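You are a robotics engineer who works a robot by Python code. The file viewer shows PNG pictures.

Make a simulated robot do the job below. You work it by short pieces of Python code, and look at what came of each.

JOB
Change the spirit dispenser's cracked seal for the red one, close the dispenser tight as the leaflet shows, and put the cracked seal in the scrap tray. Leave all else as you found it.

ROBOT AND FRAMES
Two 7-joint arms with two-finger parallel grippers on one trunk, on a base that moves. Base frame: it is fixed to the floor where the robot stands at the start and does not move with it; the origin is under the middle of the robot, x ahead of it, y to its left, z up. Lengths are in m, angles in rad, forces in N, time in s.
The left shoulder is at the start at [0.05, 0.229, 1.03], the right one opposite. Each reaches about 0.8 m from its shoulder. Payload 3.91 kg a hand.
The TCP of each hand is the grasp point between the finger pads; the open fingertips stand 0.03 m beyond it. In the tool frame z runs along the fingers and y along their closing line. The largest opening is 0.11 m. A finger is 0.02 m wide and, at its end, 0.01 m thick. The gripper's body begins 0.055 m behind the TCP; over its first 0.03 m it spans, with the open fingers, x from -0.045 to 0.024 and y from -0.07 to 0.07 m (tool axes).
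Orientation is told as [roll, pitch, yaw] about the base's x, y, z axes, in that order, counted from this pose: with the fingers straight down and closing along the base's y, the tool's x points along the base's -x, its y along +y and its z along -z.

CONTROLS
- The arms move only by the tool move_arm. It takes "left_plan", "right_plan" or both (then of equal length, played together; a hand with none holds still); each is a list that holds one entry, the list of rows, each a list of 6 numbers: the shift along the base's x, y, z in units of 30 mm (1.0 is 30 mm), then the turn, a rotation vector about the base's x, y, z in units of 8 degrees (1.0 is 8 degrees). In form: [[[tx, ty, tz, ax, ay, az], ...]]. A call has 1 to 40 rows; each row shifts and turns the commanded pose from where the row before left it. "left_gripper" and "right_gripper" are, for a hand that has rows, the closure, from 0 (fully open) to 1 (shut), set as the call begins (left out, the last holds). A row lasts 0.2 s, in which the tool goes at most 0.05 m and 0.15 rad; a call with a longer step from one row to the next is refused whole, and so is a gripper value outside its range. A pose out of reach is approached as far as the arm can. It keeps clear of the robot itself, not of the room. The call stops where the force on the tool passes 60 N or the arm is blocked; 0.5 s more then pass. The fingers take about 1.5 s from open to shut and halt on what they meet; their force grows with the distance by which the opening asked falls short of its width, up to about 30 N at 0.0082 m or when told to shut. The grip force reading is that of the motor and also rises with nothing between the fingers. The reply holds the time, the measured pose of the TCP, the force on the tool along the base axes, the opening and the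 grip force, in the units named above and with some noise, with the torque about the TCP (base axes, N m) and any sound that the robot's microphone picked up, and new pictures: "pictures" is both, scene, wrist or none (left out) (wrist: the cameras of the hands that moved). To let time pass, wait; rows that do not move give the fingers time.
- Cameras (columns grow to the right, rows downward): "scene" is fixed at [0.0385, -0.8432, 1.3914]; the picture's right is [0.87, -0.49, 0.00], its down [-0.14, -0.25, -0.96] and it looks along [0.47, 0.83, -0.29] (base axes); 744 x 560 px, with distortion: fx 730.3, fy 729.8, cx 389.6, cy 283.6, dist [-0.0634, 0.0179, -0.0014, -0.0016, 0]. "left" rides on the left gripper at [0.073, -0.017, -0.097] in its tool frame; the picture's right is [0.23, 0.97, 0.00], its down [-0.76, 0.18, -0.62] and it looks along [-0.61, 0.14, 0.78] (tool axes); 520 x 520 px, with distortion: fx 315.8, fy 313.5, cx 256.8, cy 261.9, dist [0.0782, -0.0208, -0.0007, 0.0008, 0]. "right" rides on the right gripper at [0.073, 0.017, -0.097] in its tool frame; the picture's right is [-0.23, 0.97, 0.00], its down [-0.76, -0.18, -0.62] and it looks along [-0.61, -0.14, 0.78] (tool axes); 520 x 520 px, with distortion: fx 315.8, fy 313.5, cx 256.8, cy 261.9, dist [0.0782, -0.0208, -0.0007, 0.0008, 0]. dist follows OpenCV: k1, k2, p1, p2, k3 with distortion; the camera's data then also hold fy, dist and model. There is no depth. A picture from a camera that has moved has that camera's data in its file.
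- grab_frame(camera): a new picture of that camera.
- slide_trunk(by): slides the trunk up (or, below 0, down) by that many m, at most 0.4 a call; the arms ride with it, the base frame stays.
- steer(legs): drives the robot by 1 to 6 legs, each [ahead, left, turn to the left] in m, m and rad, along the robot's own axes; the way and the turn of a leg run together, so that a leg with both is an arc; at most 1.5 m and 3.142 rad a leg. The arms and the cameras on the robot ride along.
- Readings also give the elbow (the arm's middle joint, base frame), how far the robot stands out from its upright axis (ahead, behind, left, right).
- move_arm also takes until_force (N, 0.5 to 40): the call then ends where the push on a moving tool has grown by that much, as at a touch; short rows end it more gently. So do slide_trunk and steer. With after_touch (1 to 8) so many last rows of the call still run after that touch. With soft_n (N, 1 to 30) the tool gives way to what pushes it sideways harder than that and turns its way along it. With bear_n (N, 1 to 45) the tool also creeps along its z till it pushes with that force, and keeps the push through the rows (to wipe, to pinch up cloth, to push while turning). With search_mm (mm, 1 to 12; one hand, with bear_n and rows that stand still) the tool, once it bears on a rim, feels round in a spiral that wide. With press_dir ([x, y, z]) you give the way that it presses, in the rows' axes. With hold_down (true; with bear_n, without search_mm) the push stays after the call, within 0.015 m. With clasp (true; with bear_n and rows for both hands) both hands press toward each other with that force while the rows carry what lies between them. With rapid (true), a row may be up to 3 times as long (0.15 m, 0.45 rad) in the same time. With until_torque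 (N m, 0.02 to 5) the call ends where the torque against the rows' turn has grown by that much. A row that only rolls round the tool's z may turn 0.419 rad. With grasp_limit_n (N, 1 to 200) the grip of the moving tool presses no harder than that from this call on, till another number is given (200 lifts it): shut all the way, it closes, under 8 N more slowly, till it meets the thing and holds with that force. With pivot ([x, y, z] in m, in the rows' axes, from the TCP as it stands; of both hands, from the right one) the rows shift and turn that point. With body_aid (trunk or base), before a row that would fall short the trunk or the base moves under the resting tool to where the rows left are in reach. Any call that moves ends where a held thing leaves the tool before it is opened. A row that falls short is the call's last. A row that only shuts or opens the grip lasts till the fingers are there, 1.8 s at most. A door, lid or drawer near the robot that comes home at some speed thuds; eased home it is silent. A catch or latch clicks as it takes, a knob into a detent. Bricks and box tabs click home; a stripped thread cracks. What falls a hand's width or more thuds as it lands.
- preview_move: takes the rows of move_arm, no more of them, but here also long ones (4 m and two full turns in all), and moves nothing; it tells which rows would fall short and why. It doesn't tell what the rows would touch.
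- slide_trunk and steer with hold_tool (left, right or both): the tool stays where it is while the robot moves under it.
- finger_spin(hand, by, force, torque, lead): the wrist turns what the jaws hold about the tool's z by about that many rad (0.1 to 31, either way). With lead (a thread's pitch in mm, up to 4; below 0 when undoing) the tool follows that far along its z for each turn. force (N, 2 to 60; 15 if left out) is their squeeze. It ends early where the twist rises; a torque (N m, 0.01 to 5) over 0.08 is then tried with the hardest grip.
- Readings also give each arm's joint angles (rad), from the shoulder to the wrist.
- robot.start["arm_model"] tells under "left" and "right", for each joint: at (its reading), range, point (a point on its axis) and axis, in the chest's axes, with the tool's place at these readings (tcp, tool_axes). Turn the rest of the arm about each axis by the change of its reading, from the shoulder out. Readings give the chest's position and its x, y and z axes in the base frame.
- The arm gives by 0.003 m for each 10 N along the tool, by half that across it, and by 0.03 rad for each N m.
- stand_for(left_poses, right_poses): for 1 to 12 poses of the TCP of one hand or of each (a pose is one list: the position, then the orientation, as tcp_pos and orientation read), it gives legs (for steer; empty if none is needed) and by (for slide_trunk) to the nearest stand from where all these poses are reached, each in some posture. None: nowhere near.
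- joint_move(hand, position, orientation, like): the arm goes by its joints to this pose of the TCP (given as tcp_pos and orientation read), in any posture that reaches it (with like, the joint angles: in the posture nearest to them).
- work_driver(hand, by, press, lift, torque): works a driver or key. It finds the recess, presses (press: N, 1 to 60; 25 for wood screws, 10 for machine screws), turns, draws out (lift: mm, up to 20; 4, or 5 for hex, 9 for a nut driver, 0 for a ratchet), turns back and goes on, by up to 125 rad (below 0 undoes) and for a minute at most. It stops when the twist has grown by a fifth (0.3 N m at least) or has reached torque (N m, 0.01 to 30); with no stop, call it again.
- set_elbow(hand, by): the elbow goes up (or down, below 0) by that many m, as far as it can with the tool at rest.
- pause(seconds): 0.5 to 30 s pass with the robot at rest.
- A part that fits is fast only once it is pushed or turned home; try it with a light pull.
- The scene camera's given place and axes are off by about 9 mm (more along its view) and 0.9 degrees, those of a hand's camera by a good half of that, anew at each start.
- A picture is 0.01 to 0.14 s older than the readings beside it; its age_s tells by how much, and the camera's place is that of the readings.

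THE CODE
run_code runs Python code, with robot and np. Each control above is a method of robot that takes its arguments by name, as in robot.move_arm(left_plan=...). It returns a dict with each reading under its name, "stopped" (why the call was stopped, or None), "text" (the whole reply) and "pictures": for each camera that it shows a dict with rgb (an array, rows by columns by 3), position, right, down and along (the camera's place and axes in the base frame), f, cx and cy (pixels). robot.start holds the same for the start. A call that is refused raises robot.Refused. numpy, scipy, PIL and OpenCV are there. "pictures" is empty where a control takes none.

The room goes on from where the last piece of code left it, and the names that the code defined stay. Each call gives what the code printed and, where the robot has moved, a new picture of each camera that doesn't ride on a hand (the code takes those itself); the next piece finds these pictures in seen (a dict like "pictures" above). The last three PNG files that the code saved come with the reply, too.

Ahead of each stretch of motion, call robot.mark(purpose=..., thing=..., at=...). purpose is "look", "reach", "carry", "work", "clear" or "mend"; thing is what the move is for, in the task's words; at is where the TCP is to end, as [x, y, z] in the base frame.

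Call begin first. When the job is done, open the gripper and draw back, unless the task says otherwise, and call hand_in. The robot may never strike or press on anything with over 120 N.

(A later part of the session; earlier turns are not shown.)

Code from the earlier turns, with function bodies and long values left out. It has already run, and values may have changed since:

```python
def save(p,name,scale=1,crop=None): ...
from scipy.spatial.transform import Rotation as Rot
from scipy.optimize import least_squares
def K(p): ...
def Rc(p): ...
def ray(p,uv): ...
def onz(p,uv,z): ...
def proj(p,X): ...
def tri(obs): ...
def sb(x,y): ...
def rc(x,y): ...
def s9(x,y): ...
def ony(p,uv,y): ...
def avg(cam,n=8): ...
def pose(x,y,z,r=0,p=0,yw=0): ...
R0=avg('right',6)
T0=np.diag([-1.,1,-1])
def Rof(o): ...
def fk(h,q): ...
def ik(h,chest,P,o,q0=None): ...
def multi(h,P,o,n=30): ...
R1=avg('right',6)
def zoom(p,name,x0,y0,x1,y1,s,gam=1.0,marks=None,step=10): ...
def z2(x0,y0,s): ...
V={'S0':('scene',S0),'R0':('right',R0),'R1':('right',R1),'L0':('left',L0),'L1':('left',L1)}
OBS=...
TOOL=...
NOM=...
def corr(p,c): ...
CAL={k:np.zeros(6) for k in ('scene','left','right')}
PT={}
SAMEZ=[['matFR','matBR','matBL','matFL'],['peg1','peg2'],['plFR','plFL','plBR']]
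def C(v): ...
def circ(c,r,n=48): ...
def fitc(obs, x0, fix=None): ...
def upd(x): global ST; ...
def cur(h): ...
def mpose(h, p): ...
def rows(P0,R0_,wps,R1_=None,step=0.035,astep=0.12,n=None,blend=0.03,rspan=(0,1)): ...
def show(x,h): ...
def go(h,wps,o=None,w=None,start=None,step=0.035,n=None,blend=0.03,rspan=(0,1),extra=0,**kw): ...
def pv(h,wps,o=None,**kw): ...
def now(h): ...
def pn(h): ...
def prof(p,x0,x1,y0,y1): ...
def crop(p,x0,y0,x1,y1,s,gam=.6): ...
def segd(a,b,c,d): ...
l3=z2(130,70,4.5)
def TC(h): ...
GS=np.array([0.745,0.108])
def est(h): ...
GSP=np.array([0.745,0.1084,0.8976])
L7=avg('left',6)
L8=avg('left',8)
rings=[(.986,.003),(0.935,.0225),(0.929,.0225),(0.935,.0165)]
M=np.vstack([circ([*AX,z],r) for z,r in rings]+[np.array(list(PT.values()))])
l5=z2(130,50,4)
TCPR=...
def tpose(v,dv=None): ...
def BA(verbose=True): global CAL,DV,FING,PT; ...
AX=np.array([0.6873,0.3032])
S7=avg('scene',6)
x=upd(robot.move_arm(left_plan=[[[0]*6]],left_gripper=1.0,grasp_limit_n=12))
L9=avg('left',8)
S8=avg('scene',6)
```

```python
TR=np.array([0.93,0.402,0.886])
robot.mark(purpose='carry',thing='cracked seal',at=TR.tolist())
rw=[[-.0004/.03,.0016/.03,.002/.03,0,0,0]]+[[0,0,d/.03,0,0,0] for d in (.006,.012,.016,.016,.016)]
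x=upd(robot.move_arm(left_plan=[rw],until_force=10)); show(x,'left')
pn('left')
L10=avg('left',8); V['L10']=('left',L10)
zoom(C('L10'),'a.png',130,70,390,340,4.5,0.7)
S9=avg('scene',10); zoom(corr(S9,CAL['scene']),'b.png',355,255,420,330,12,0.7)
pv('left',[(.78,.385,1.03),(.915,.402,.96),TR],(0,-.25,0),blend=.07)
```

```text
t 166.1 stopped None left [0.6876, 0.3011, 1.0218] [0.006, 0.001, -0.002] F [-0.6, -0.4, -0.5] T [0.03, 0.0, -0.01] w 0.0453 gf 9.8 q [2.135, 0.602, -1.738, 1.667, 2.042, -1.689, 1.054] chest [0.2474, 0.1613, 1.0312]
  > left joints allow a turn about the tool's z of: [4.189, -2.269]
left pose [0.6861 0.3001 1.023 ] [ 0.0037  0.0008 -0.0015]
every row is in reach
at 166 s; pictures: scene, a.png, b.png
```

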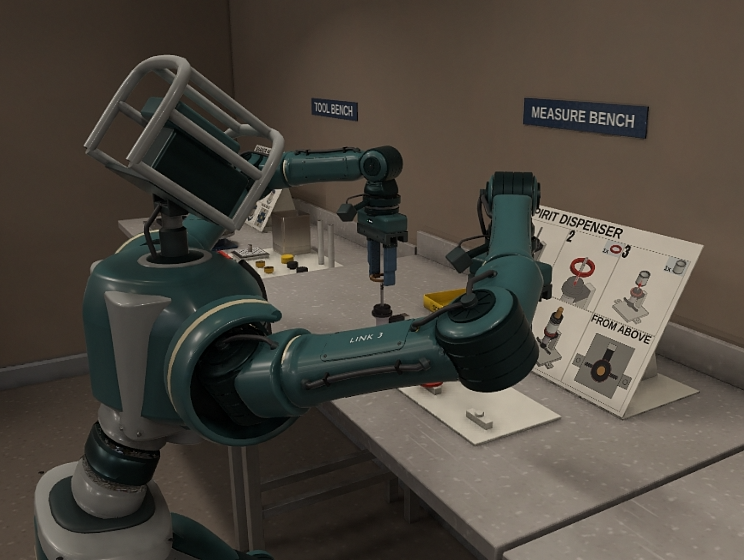

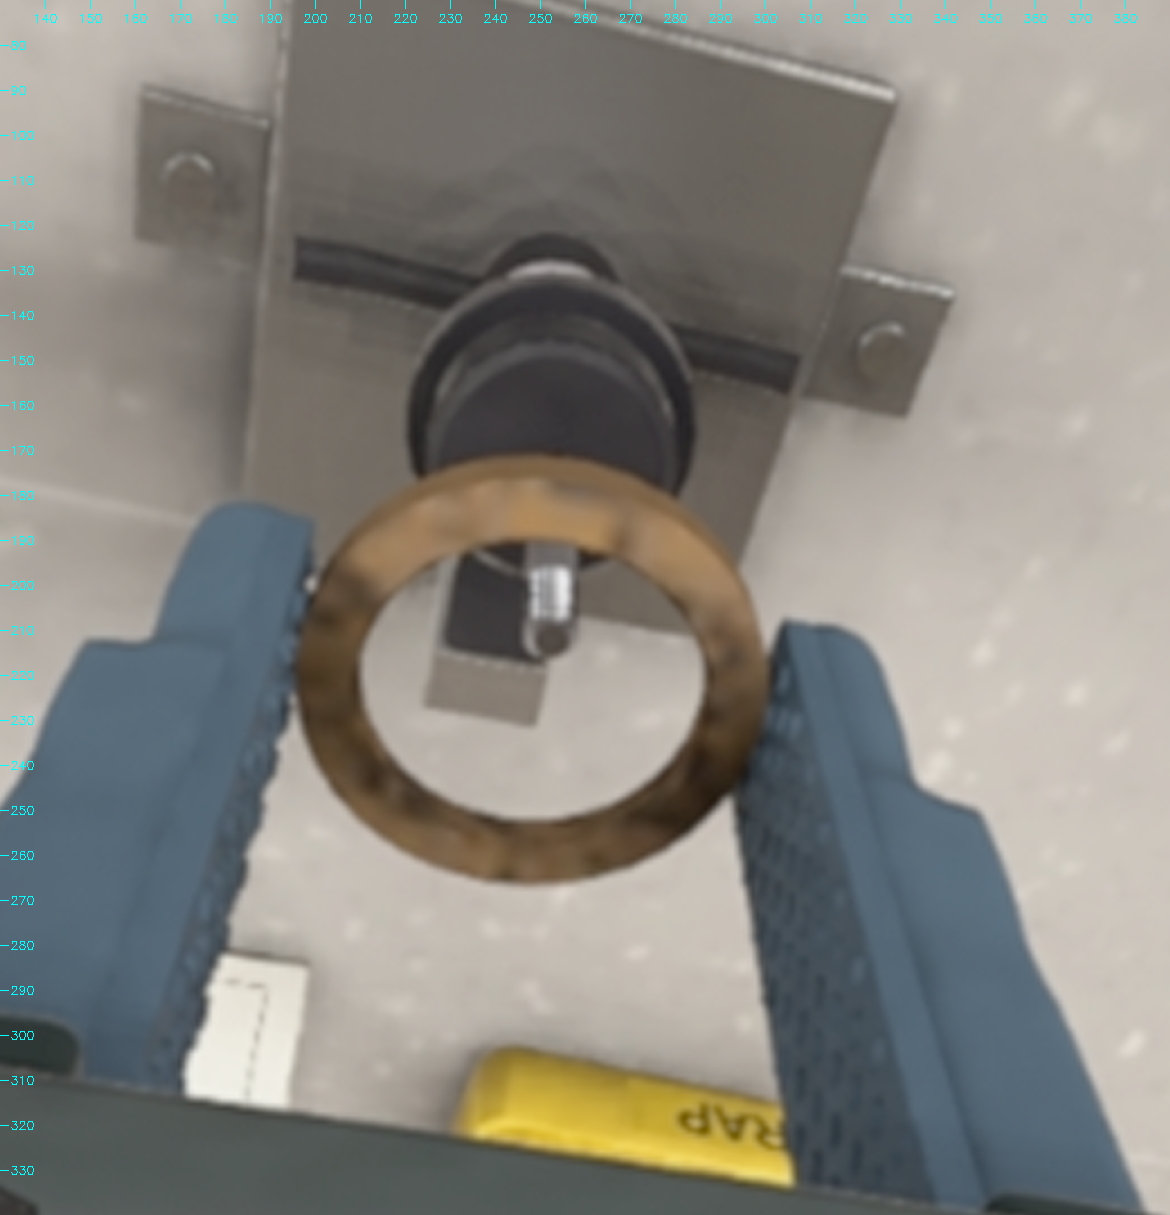

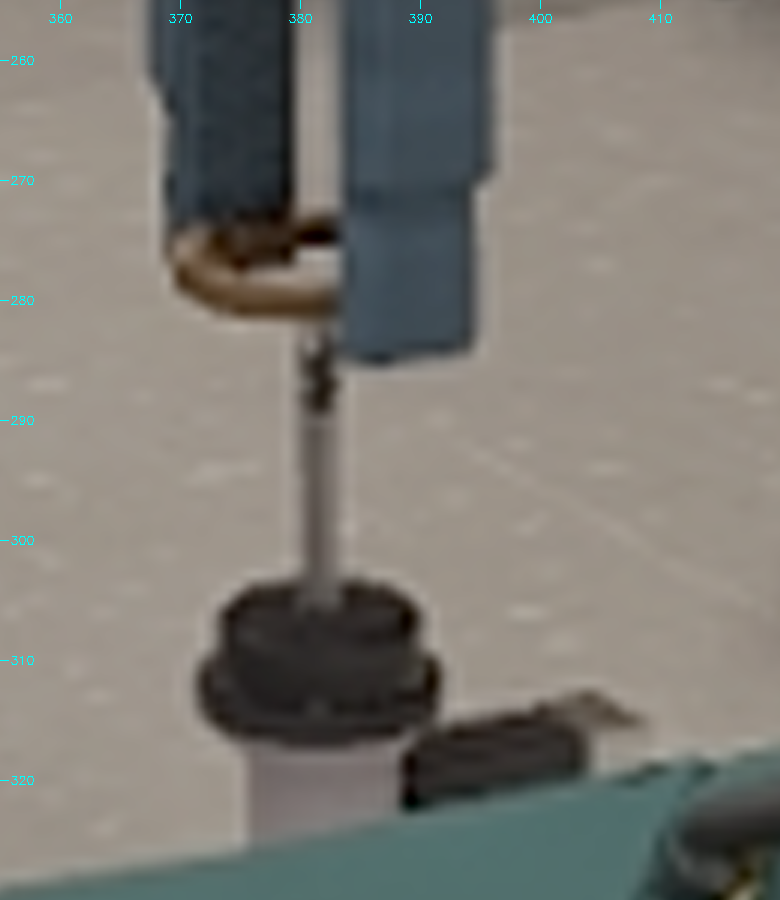

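```python
P,R=est('left')
x=go('left',[(.70,.315,1.04),(.785,.385,1.03),(.915,.402,.96),(TR[0]-.002,TR[1],.902)],(0,-.25,0),start=(P,R),blend=.06,rspan=(.1,.95))
pn('left')
L11=avg('left',4); V['L11']=('left',L11); save(L11,'a.png',2)
```

```text
t 169.2 stopped None left [0.9295, 0.4045, 0.9029] [-0.001, -0.253, 0.003] F [0.8, -0.1, 0.2] T [-0.03, 0.01, -0.01] w 0.0453 gf 10.0 q [1.742, 0.36, -1.806, 0.693, 1.73, -1.344, 0.328] chest [0.2466, 0.1628, 1.033]
  > left joints allow a turn about the tool's z of: [3.316, -2.618]
left pose [0.9285 0.4044 0.9028] [-0.0016 -0.2526  0.0012]
at 169 s; pictures: scene, a.png
```

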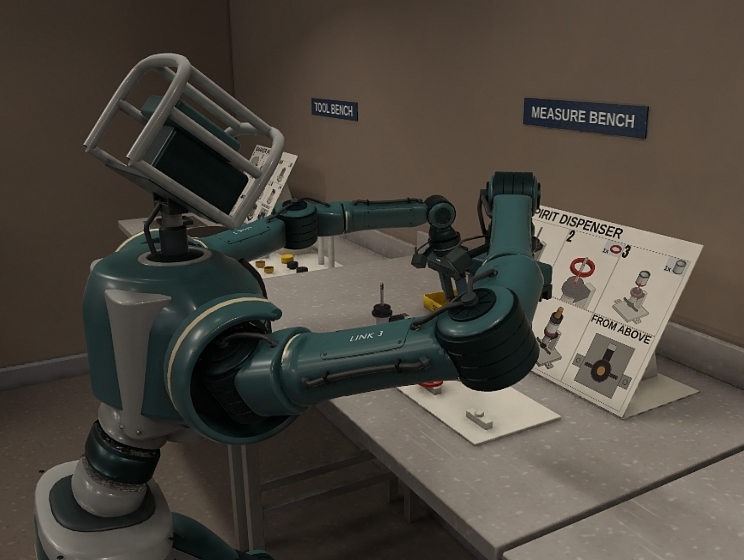

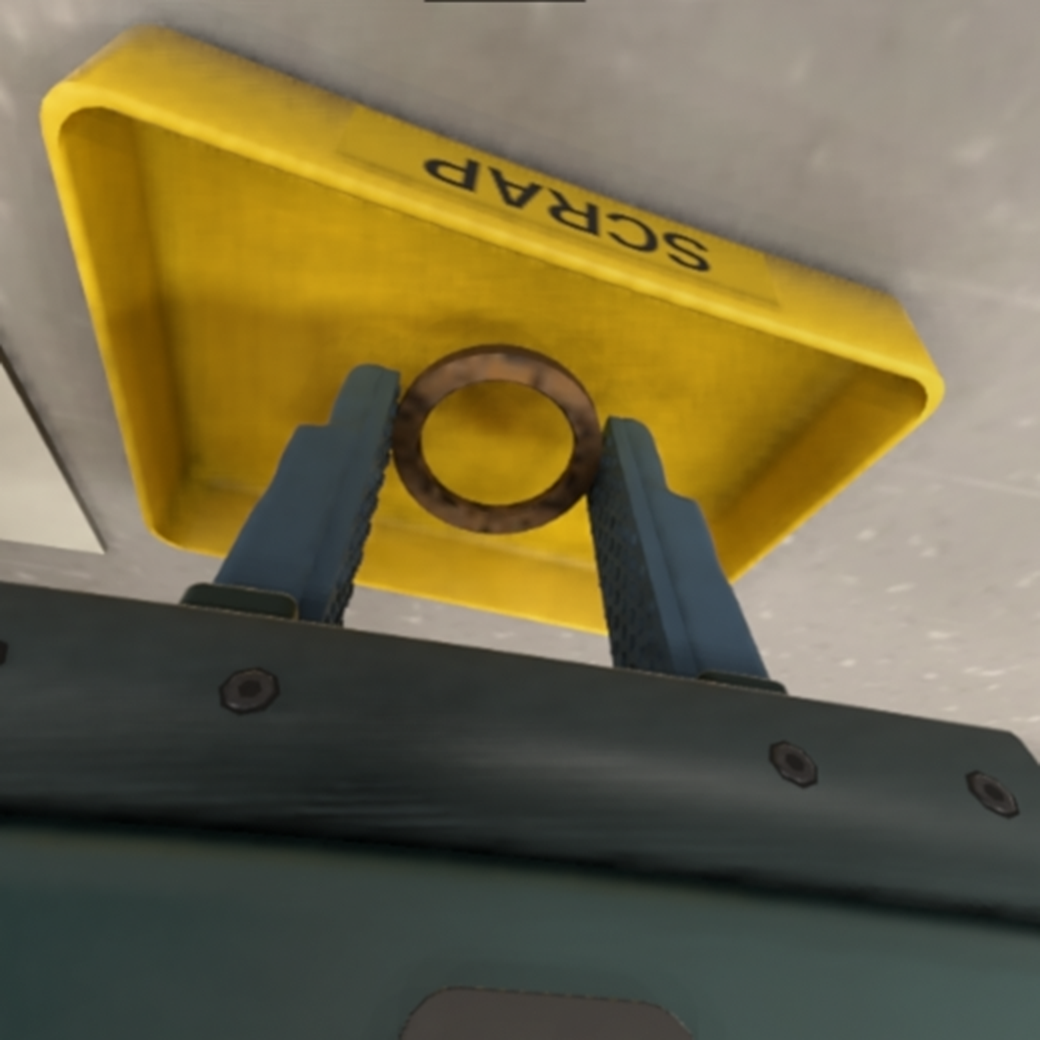

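```python
x=upd(robot.move_arm(left_plan=[[[0,0,-.003/.03,0,0,0]]*8],until_force=2.5)); show(x,'left')
pn('left')
```

```text
t 171.3 stopped stopped in row 8 (left hand): the force on the tool changed by as much as was asked; the commanded pose now lies on the row's line, as far along as the tool got left [0.9279, 0.4049, 0.8851] [-0.001, -0.253, 0.003] F [-0.4, 0.0, 0.3] T [0.05, 0.02, 0.02] w 0.0453 gf 10.4 q [1.714, 0.368, -1.801, 0.714, 1.71, -1.318, 0.342] chest [0.2465, 0.1629, 1.0329]
  > left joints allow a turn about the tool's z of: [3.316, -2.618]
  > stopped in row 8 (left hand): the force on the tool changed by as much as was asked; the commanded pose now lies on the row's line, as far along as the tool got
left pose [0.9291 0.4041 0.8852] [-0.0019 -0.2504  0.001 ]
at 171 s; pictures: scene
```

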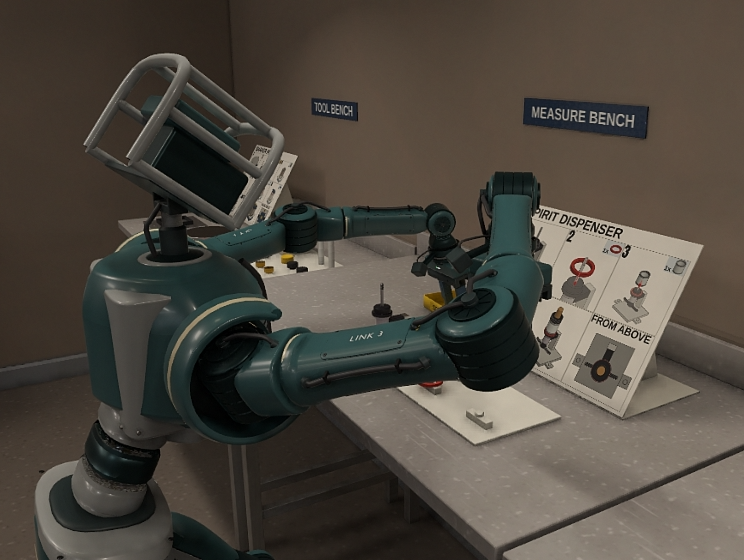

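```python
robot.mark(purpose='clear',thing='cracked seal',at=[0.917,0.404,0.935])
x=upd(robot.move_arm(left_plan=[[[0]*6]*2+[[-.08,0,.4,0,0,0],[-.14,0,.6,0,0,0],[-.18,0,.66,0,0,0]]],left_gripper=1-.06/.11)); show(x,'left')
L12=avg('left',4); V['L12']=('left',L12); save(L12,'a.png',2)
RED=np.array([0.6678,0.1062])
YR=-1.05
pv('left',[(.88,.395,1.0),(.78,.33,1.05),(.70,.20,1.04),(*RED,.96),(*RED,.893)],(0,0,YR),blend=.06)
```

```text
t 173.0 stopped None left [0.9172, 0.4045, 0.9354] [-0.001, -0.253, 0.003] F [0.1, 0.3, 0.8] T [-0.05, -0.02, 0.01] w 0.0604 gf 0.1 q [1.796, 0.405, -1.768, 0.782, 1.703, -1.405, 0.372] chest [0.2466, 0.1629, 1.033]
  > left joints allow a turn about the tool's z of: [3.316, -2.618]
every row is in reach
at 173 s; pictures: scene, a.png
```

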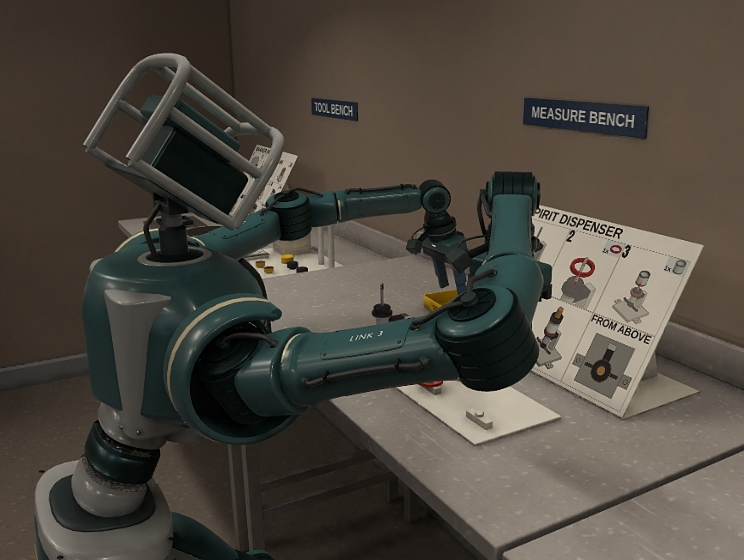

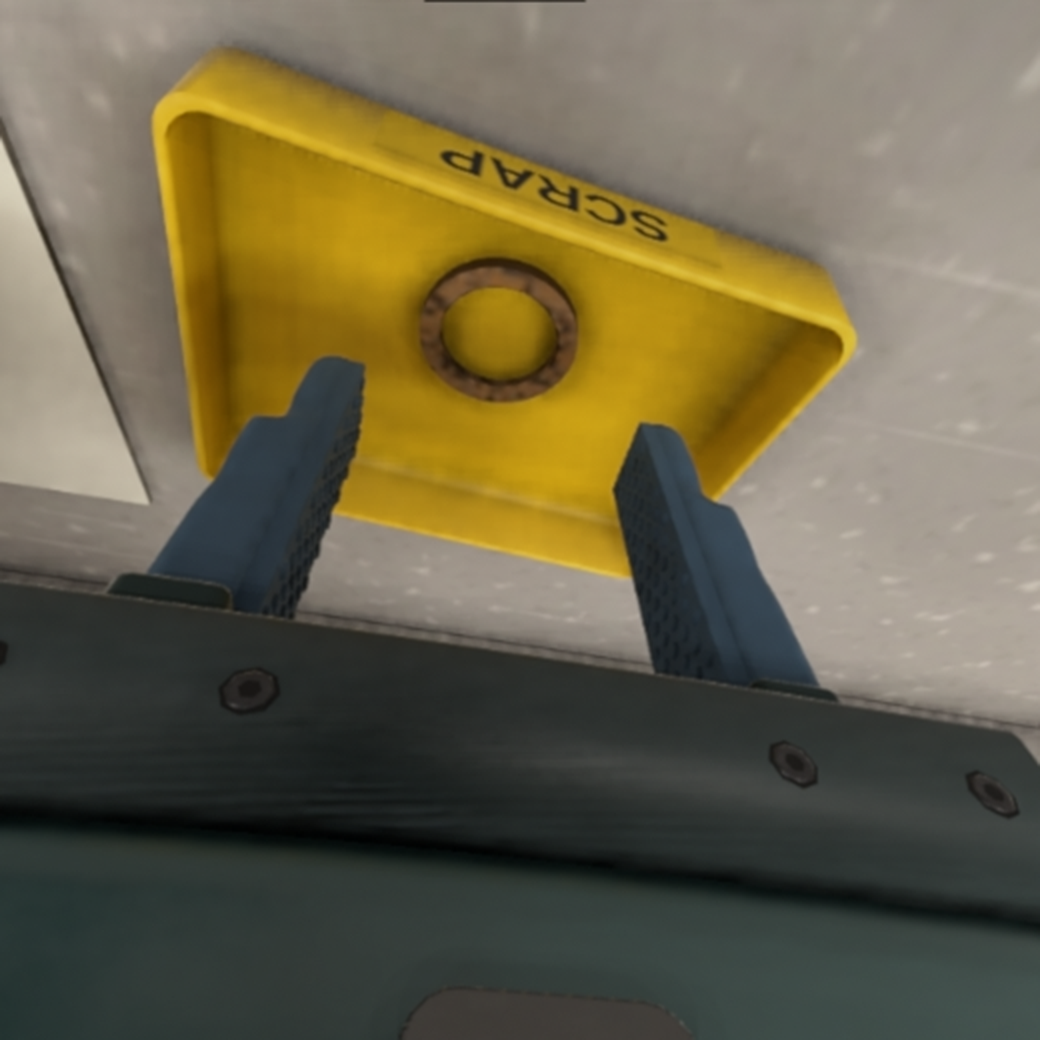

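```python
robot.mark(purpose='reach',thing='red seal',at=[*RED,0.893])
x=go('left',[(.88,.395,1.0),(.78,.33,1.05),(.70,.20,1.04),(*RED,.965),(*RED,.918)],(0,0,YR),start=est('left'),blend=.06,rspan=(.08,.88))
pn('left')
L13=avg('left',8); V['L13']=('left',L13)
M=np.vstack([circ([*RED,z],r) for z,r in [(.872,.0228),(.866,.0228),(.872,.0168)]]+[np.array(list(PT.values()))])
zoom(C('L13'),'a.png',130,70,390,340,4.5,0.9,proj(C('L13'),M)); save(L13,'b.png',2)
```

```text
t 177.5 stopped None left [0.6666, 0.106, 0.9167] [0.001, -0.002, -1.051] F [0.4, 0.0, 0.3] T [-0.01, -0.01, 0.03] w 0.0604 gf 0.0 q [1.868, 0.086, -1.686, 1.506, 1.871, -1.503, 0.346] chest [0.2465, 0.1629, 1.0326]
  > left joints allow a turn about the tool's z of: [3.316, -3.142]
left pose [0.6657 0.1041 0.9162] [ 0.002  -0.0013 -1.0501]
at 177 s; pictures: scene, a.png, b.png
```

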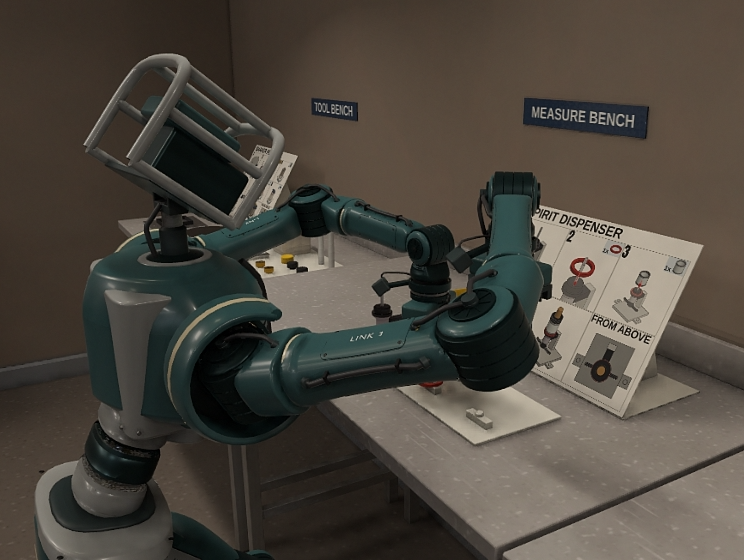

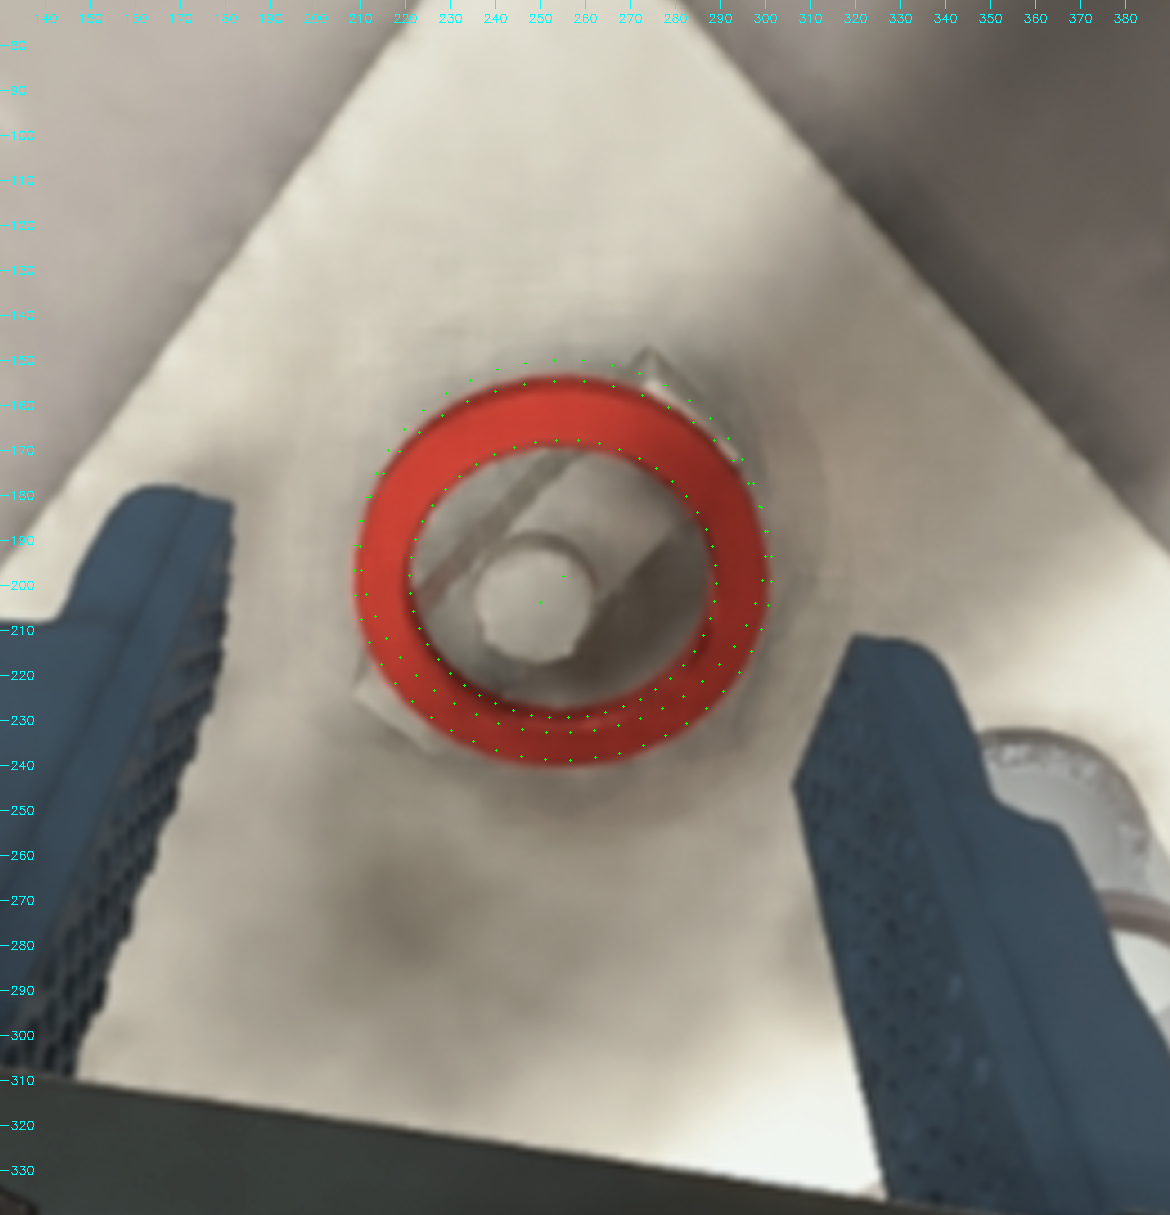

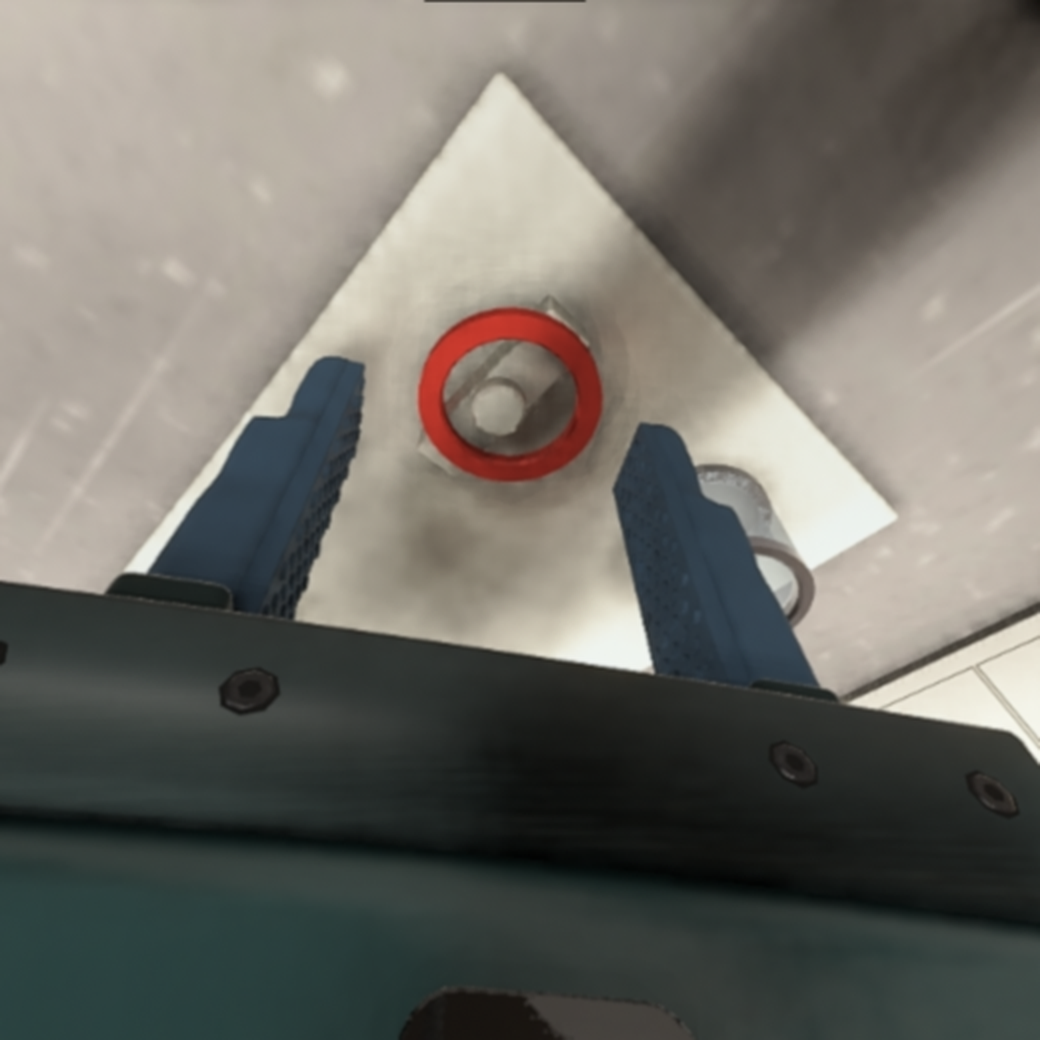

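```python
from scipy.ndimage import map_coordinates
def redmap(p):
    im=p['rgb'].astype(float); return (im[...,0]-im[...,1])/(im[...,0]+im[...,1]+10)
def ringedges(mp,c,thr,rmax=70,angs=None):
    outs=[];ins=[]
    for a in (np.linspace(0,2*np.pi,48,endpoint=False) if angs is None else angs):
        t=np.arange(5,rmax,.25); u=c[0]+t*np.cos(a); v=c[1]+t*np.sin(a); y=map_coordinates(mp,[v,u],order=1)
        m=y>thr
        if not m.any(): continue
        i=np.argmax(m); j=i+np.argmin(m[i:])
        if j<=i+4: continue
        ins.append((u[i]-.125*np.cos(a),v[i]-.125*np.sin(a))); outs.append((u[j]-.125*np.cos(a),v[j]-.125*np.sin(a)))
    return np.array(ins),np.array(outs)
def rad_at(cam,uvs,c,z):
    X=np.array([onz(cam,uv,z) for uv in uvs]); return np.hypot(X[:,0]-c[0],X[:,1]-c[1])
def fitring(obs,x0,sg,fix={}):
    # x: cx,cy,ztop,Ro,Ri,th ; sg=+1 if z grows away from the camera (tool frame)
    def f(x):
        r=[]
        for cam,ins,outs in obs:
            r.append((np.minimum(rad_at(cam,outs,x,x[2]),rad_at(cam,outs,x,x[2]+sg*x[5]))-x[3])*1e3)
            r.append((np.maximum(rad_at(cam,ins,x,x[2]),rad_at(cam,ins,x,x[2]+sg*x[5]))-x[4])*1e3)
        r.append([(x[i]-v)*1e5 for i,v in fix.items()])
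        return np.concatenate(r)
    s=least_squares(f,x0,x_scale=1e-3,loss='soft_l1',f_scale=.2); return s.x,np.median(np.abs(s.fun)).round(3)
ins,outs=ringedges(redmap(L13),(255,197),.25)
i2,o2=ringedges(redmap(R1),(206,120),.25,40); i3,o3=ringedges(redmap(R0),(358.7,262.3),.25,25)
print(fitring([(C('R1'),i2,o2),(C('R0'),i3,o3),(C('L13'),ins,outs)],[*RED,.872,.0228,.0168,.005],-1))
g=fitring([(TC('left'),ins,outs)],[0,0,.045,.0228,.0168,.005],1,{3:.023}); print(g)
print(fitring([(TC('left'),ins,outs)],[0,0,.045,.0228,.0168,.005],1,{2:.0445}))
# old seal as held
oo=[l3(*u) for u in [(296,670),(320,575),(400,490),(530,453),(650,482),(735,560),(770,665),(750,765),(665,850),(530,884),(400,850),(320,765)]]
oi=[l3(*u) for u in [(360,680),(385,605),(450,553),(535,540),(620,558),(685,615),(706,690),(680,762),(610,808),(530,821),(450,805),(385,755)]]
print(fitring([(TC('left'),oi,oo)],[0,0,.022,.0228,.0168,.005],1,{3:.023}))
```

```text
(array([0.6684, 0.1057, 0.8719, 0.0227, 0.0169, 0.0046]), np.float64(0.351))
(array([-0.001 ,  0.0029,  0.0458,  0.023 ,  0.0171,  0.0041]), np.float64(0.088))
(array([-0.0004,  0.0028,  0.0445,  0.0228,  0.0169,  0.0041]), np.float64(0.088))
(array([ 0.0004, -0.0001,  0.0204,  0.023 ,  0.0171,  0.0032]), np.float64(0.123))
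at 177 s; pictures: none, as the robot has not moved
```

```python
def rel(h,d,n=3,**kw):
    rw=rows(np.zeros(3),np.eye(3),[np.array(d,float)],None,n=n)+[[0]*6]*kw.pop('extra',0)
    x=upd(robot.move_arm(**{h+'_plan':[rw]},**kw)); show(x,h); return x
R=Rof((0,0,YR))
x=rel('left',R@np.array([-.0008,.0026,.0245]),n=4)
pn('left')
L14=avg('left',6)
ins,outs=ringedges(redmap(L14),(249,219),.25)
print(fitring([(TC('left'),ins,outs)],[0,0,.021,.023,.017,.004],1,{3:.023}))
zoom(L14,'a.png',130,110,390,340,4,0.9,np.vstack([ins,outs]))
```

```text
t 178.6 stopped None left [0.6692, 0.1063, 0.8935] [0.002, -0.003, -1.05] F [-0.1, 0.2, -0.1] T [0.01, 0.01, 0.0] w 0.0604 gf 0.0 q [1.827, 0.086, -1.71, 1.51, 1.833, -1.471, 0.346] chest [0.2466, 0.1629, 1.0326]
  > left joints allow a turn about the tool's z of: [3.316, -3.142]
left pose [0.6694 0.1058 0.8927] [ 0.0009 -0.0004 -1.0496]
(array([ 0.0005, -0.0009,  0.0222,  0.023 ,  0.017 ,  0.0039]), np.float64(0.092))
at 179 s; pictures: scene, a.png
```

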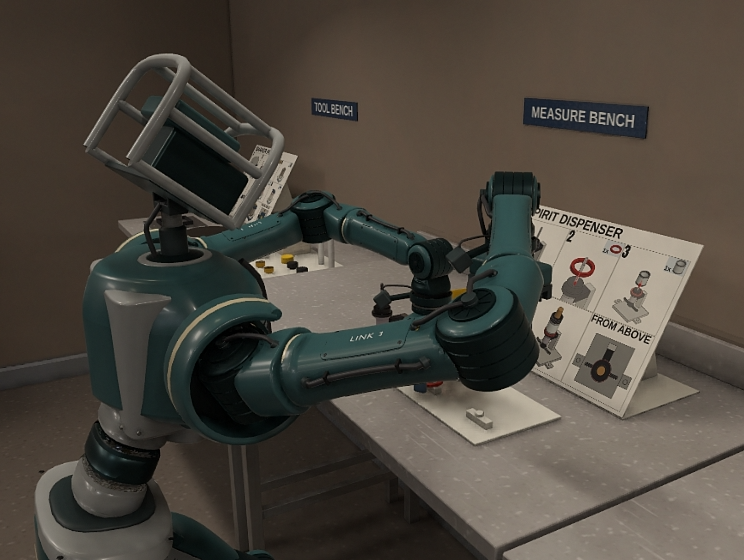

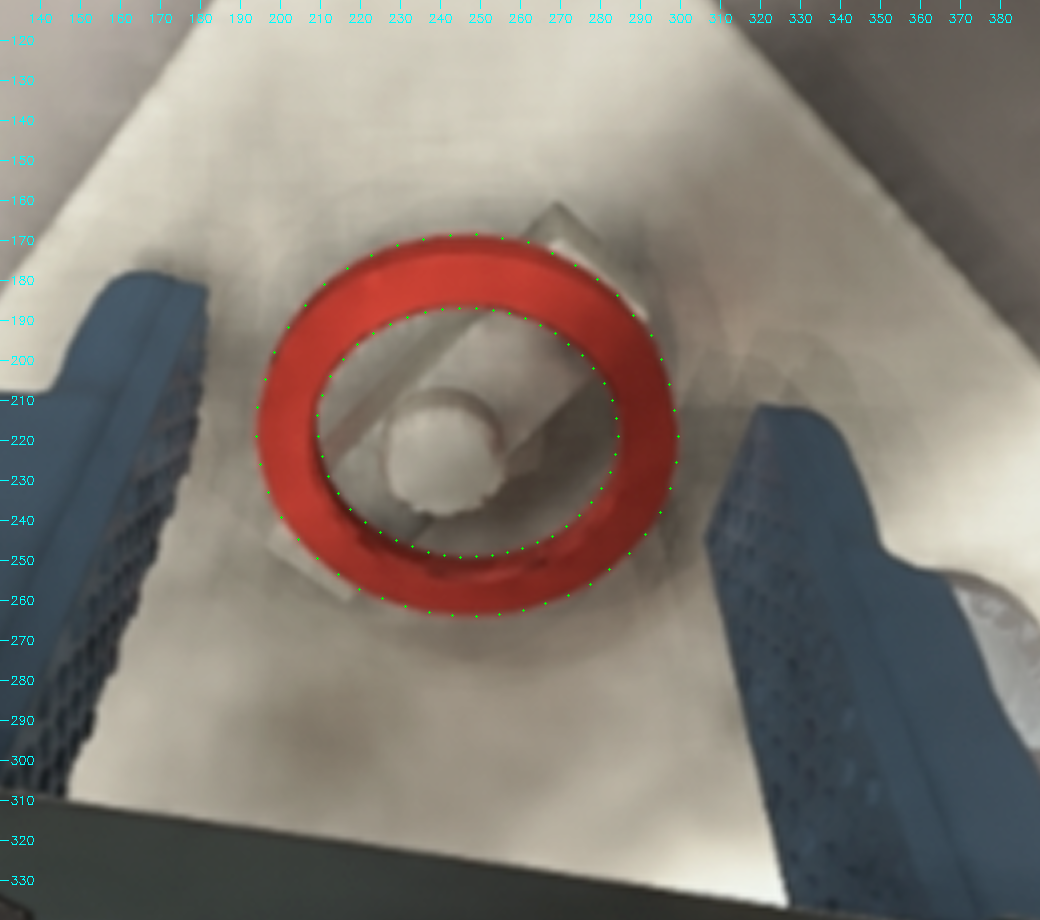

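```python
x=upd(robot.move_arm(left_plan=[[[0]*6]],left_gripper=1.0,grasp_limit_n=12)); show(x,'left')
L15=avg('left',6)
ins,outs=ringedges(redmap(L15),(249,219),.25)
print(fitring([(TC('left'),ins,outs)],[0,0,.021,.023,.017,.004],1,{3:.023}))
zoom(L15,'a.png',130,110,390,340,4,0.9,np.vstack([ins,outs]))
pv('left',[(*RED,.95),(.68,.22,1.04),(*AX,1.04),(*AX,.975)],None,blend=.05)
```

```text
t 180.0 stopped None left [0.6692, 0.1063, 0.8935] [0.002, -0.003, -1.05] F [-0.4, 0.7, 0.1] T [-0.03, 0.02, 0.0] w 0.0446 gf 10.2 q [1.827, 0.086, -1.71, 1.51, 1.831, -1.471, 0.346] chest [0.2466, 0.1629, 1.0326]
  > left_mean force: [-0.25, -0.05, -0.11]
  > right_mean force: [0.09, -0.07, -0.25]
  > left joints allow a turn about the tool's z of: [3.316, -3.142]
(array([ 0.0007, -0.    ,  0.0209,  0.023 ,  0.0173,  0.0044]), np.float64(0.2))
every row is in reach
at 180 s; pictures: scene, a.png
```

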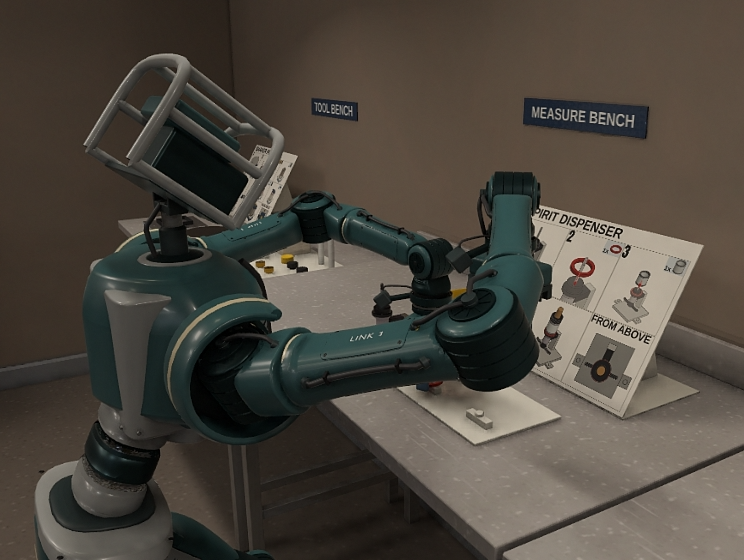

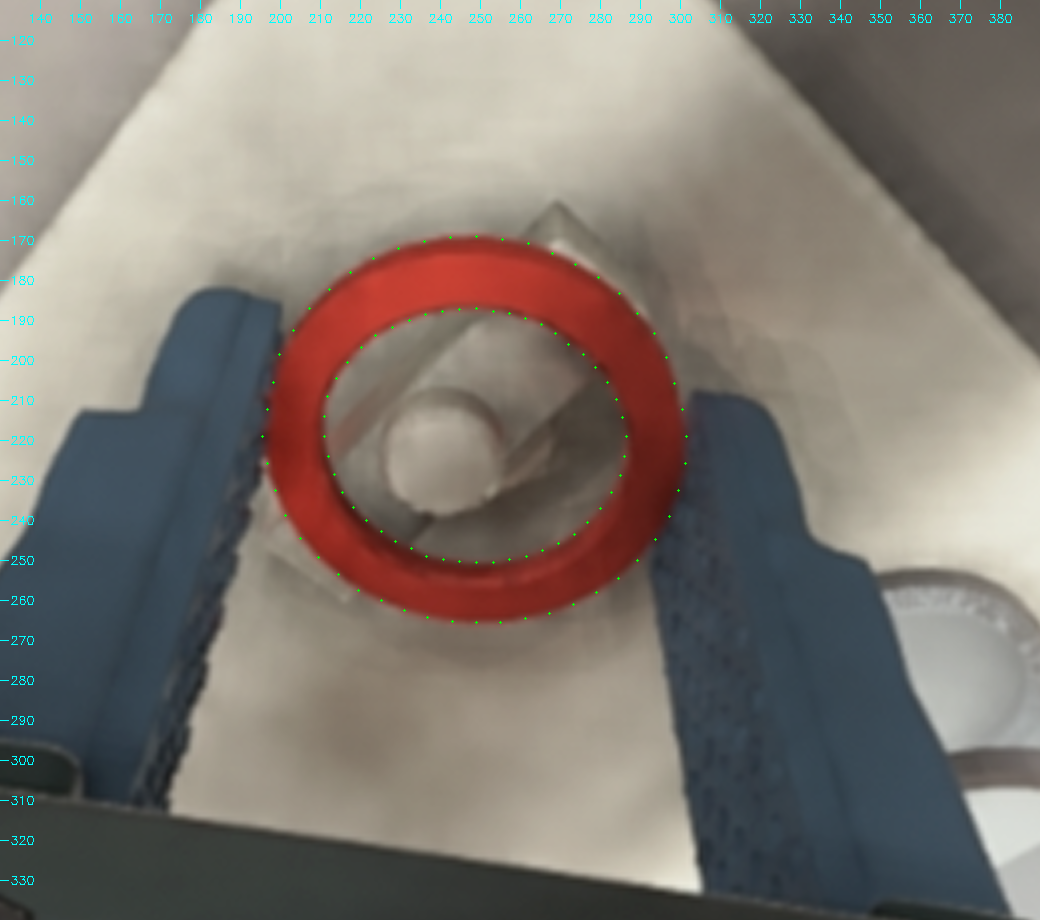

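```python
robot.mark(purpose='carry',thing='red seal',at=[*AX,0.957])
P=np.array([.6693,.106,.8931])
x=go('left',[(P[0],P[1],.95),(.68,.22,1.038),(*AX,1.038),(*AX,.978)],None,start=(P,R),blend=.045,step=.03)
pn('left')
L16=avg('left',8); V['L16']=('left',L16)
ins,outs=ringedges(redmap(L16),(249,219),.25)
print(fitring([(TC('left'),ins,outs)],[0,0,.021,.023,.017,.004],1,{3:.023}))
M=np.vstack([circ([*AX,z],r) for z,r in [(.931,.02),(.9425,.015),(.941,.0165),(.986,.002)]]+[np.array(list(PT.values()))])
zoom(C('L16'),'a.png',130,70,390,340,4.5,0.7,proj(C('L16'),M)); save(L16,'b.png',2)
S10=avg('scene',10); zoom(corr(S10,CAL['scene']),'c.png',355,270,420,330,12,0.7)
```

```text
t 183.4 stopped None left [0.6874, 0.3037, 0.9779] [-0.001, 0.0, -1.048] F [-0.2, 1.0, -0.6] T [-0.03, -0.02, 0.0] w 0.0446 gf 10.0 q [1.957, 0.646, -1.634, 1.742, 1.906, -1.686, 0.058] chest [0.2467, 0.161, 1.0325]
  > left joints allow a turn about the tool's z of: [3.142, -3.316]
left pose [0.6879 0.3021 0.9782] [-0.0041  0.0039 -1.0494]
(array([ 0.0025, -0.0004,  0.0188,  0.023 ,  0.0158,  0.0016]), np.float64(0.233))
at 183 s; pictures: scene, a.png, b.png, c.png
```

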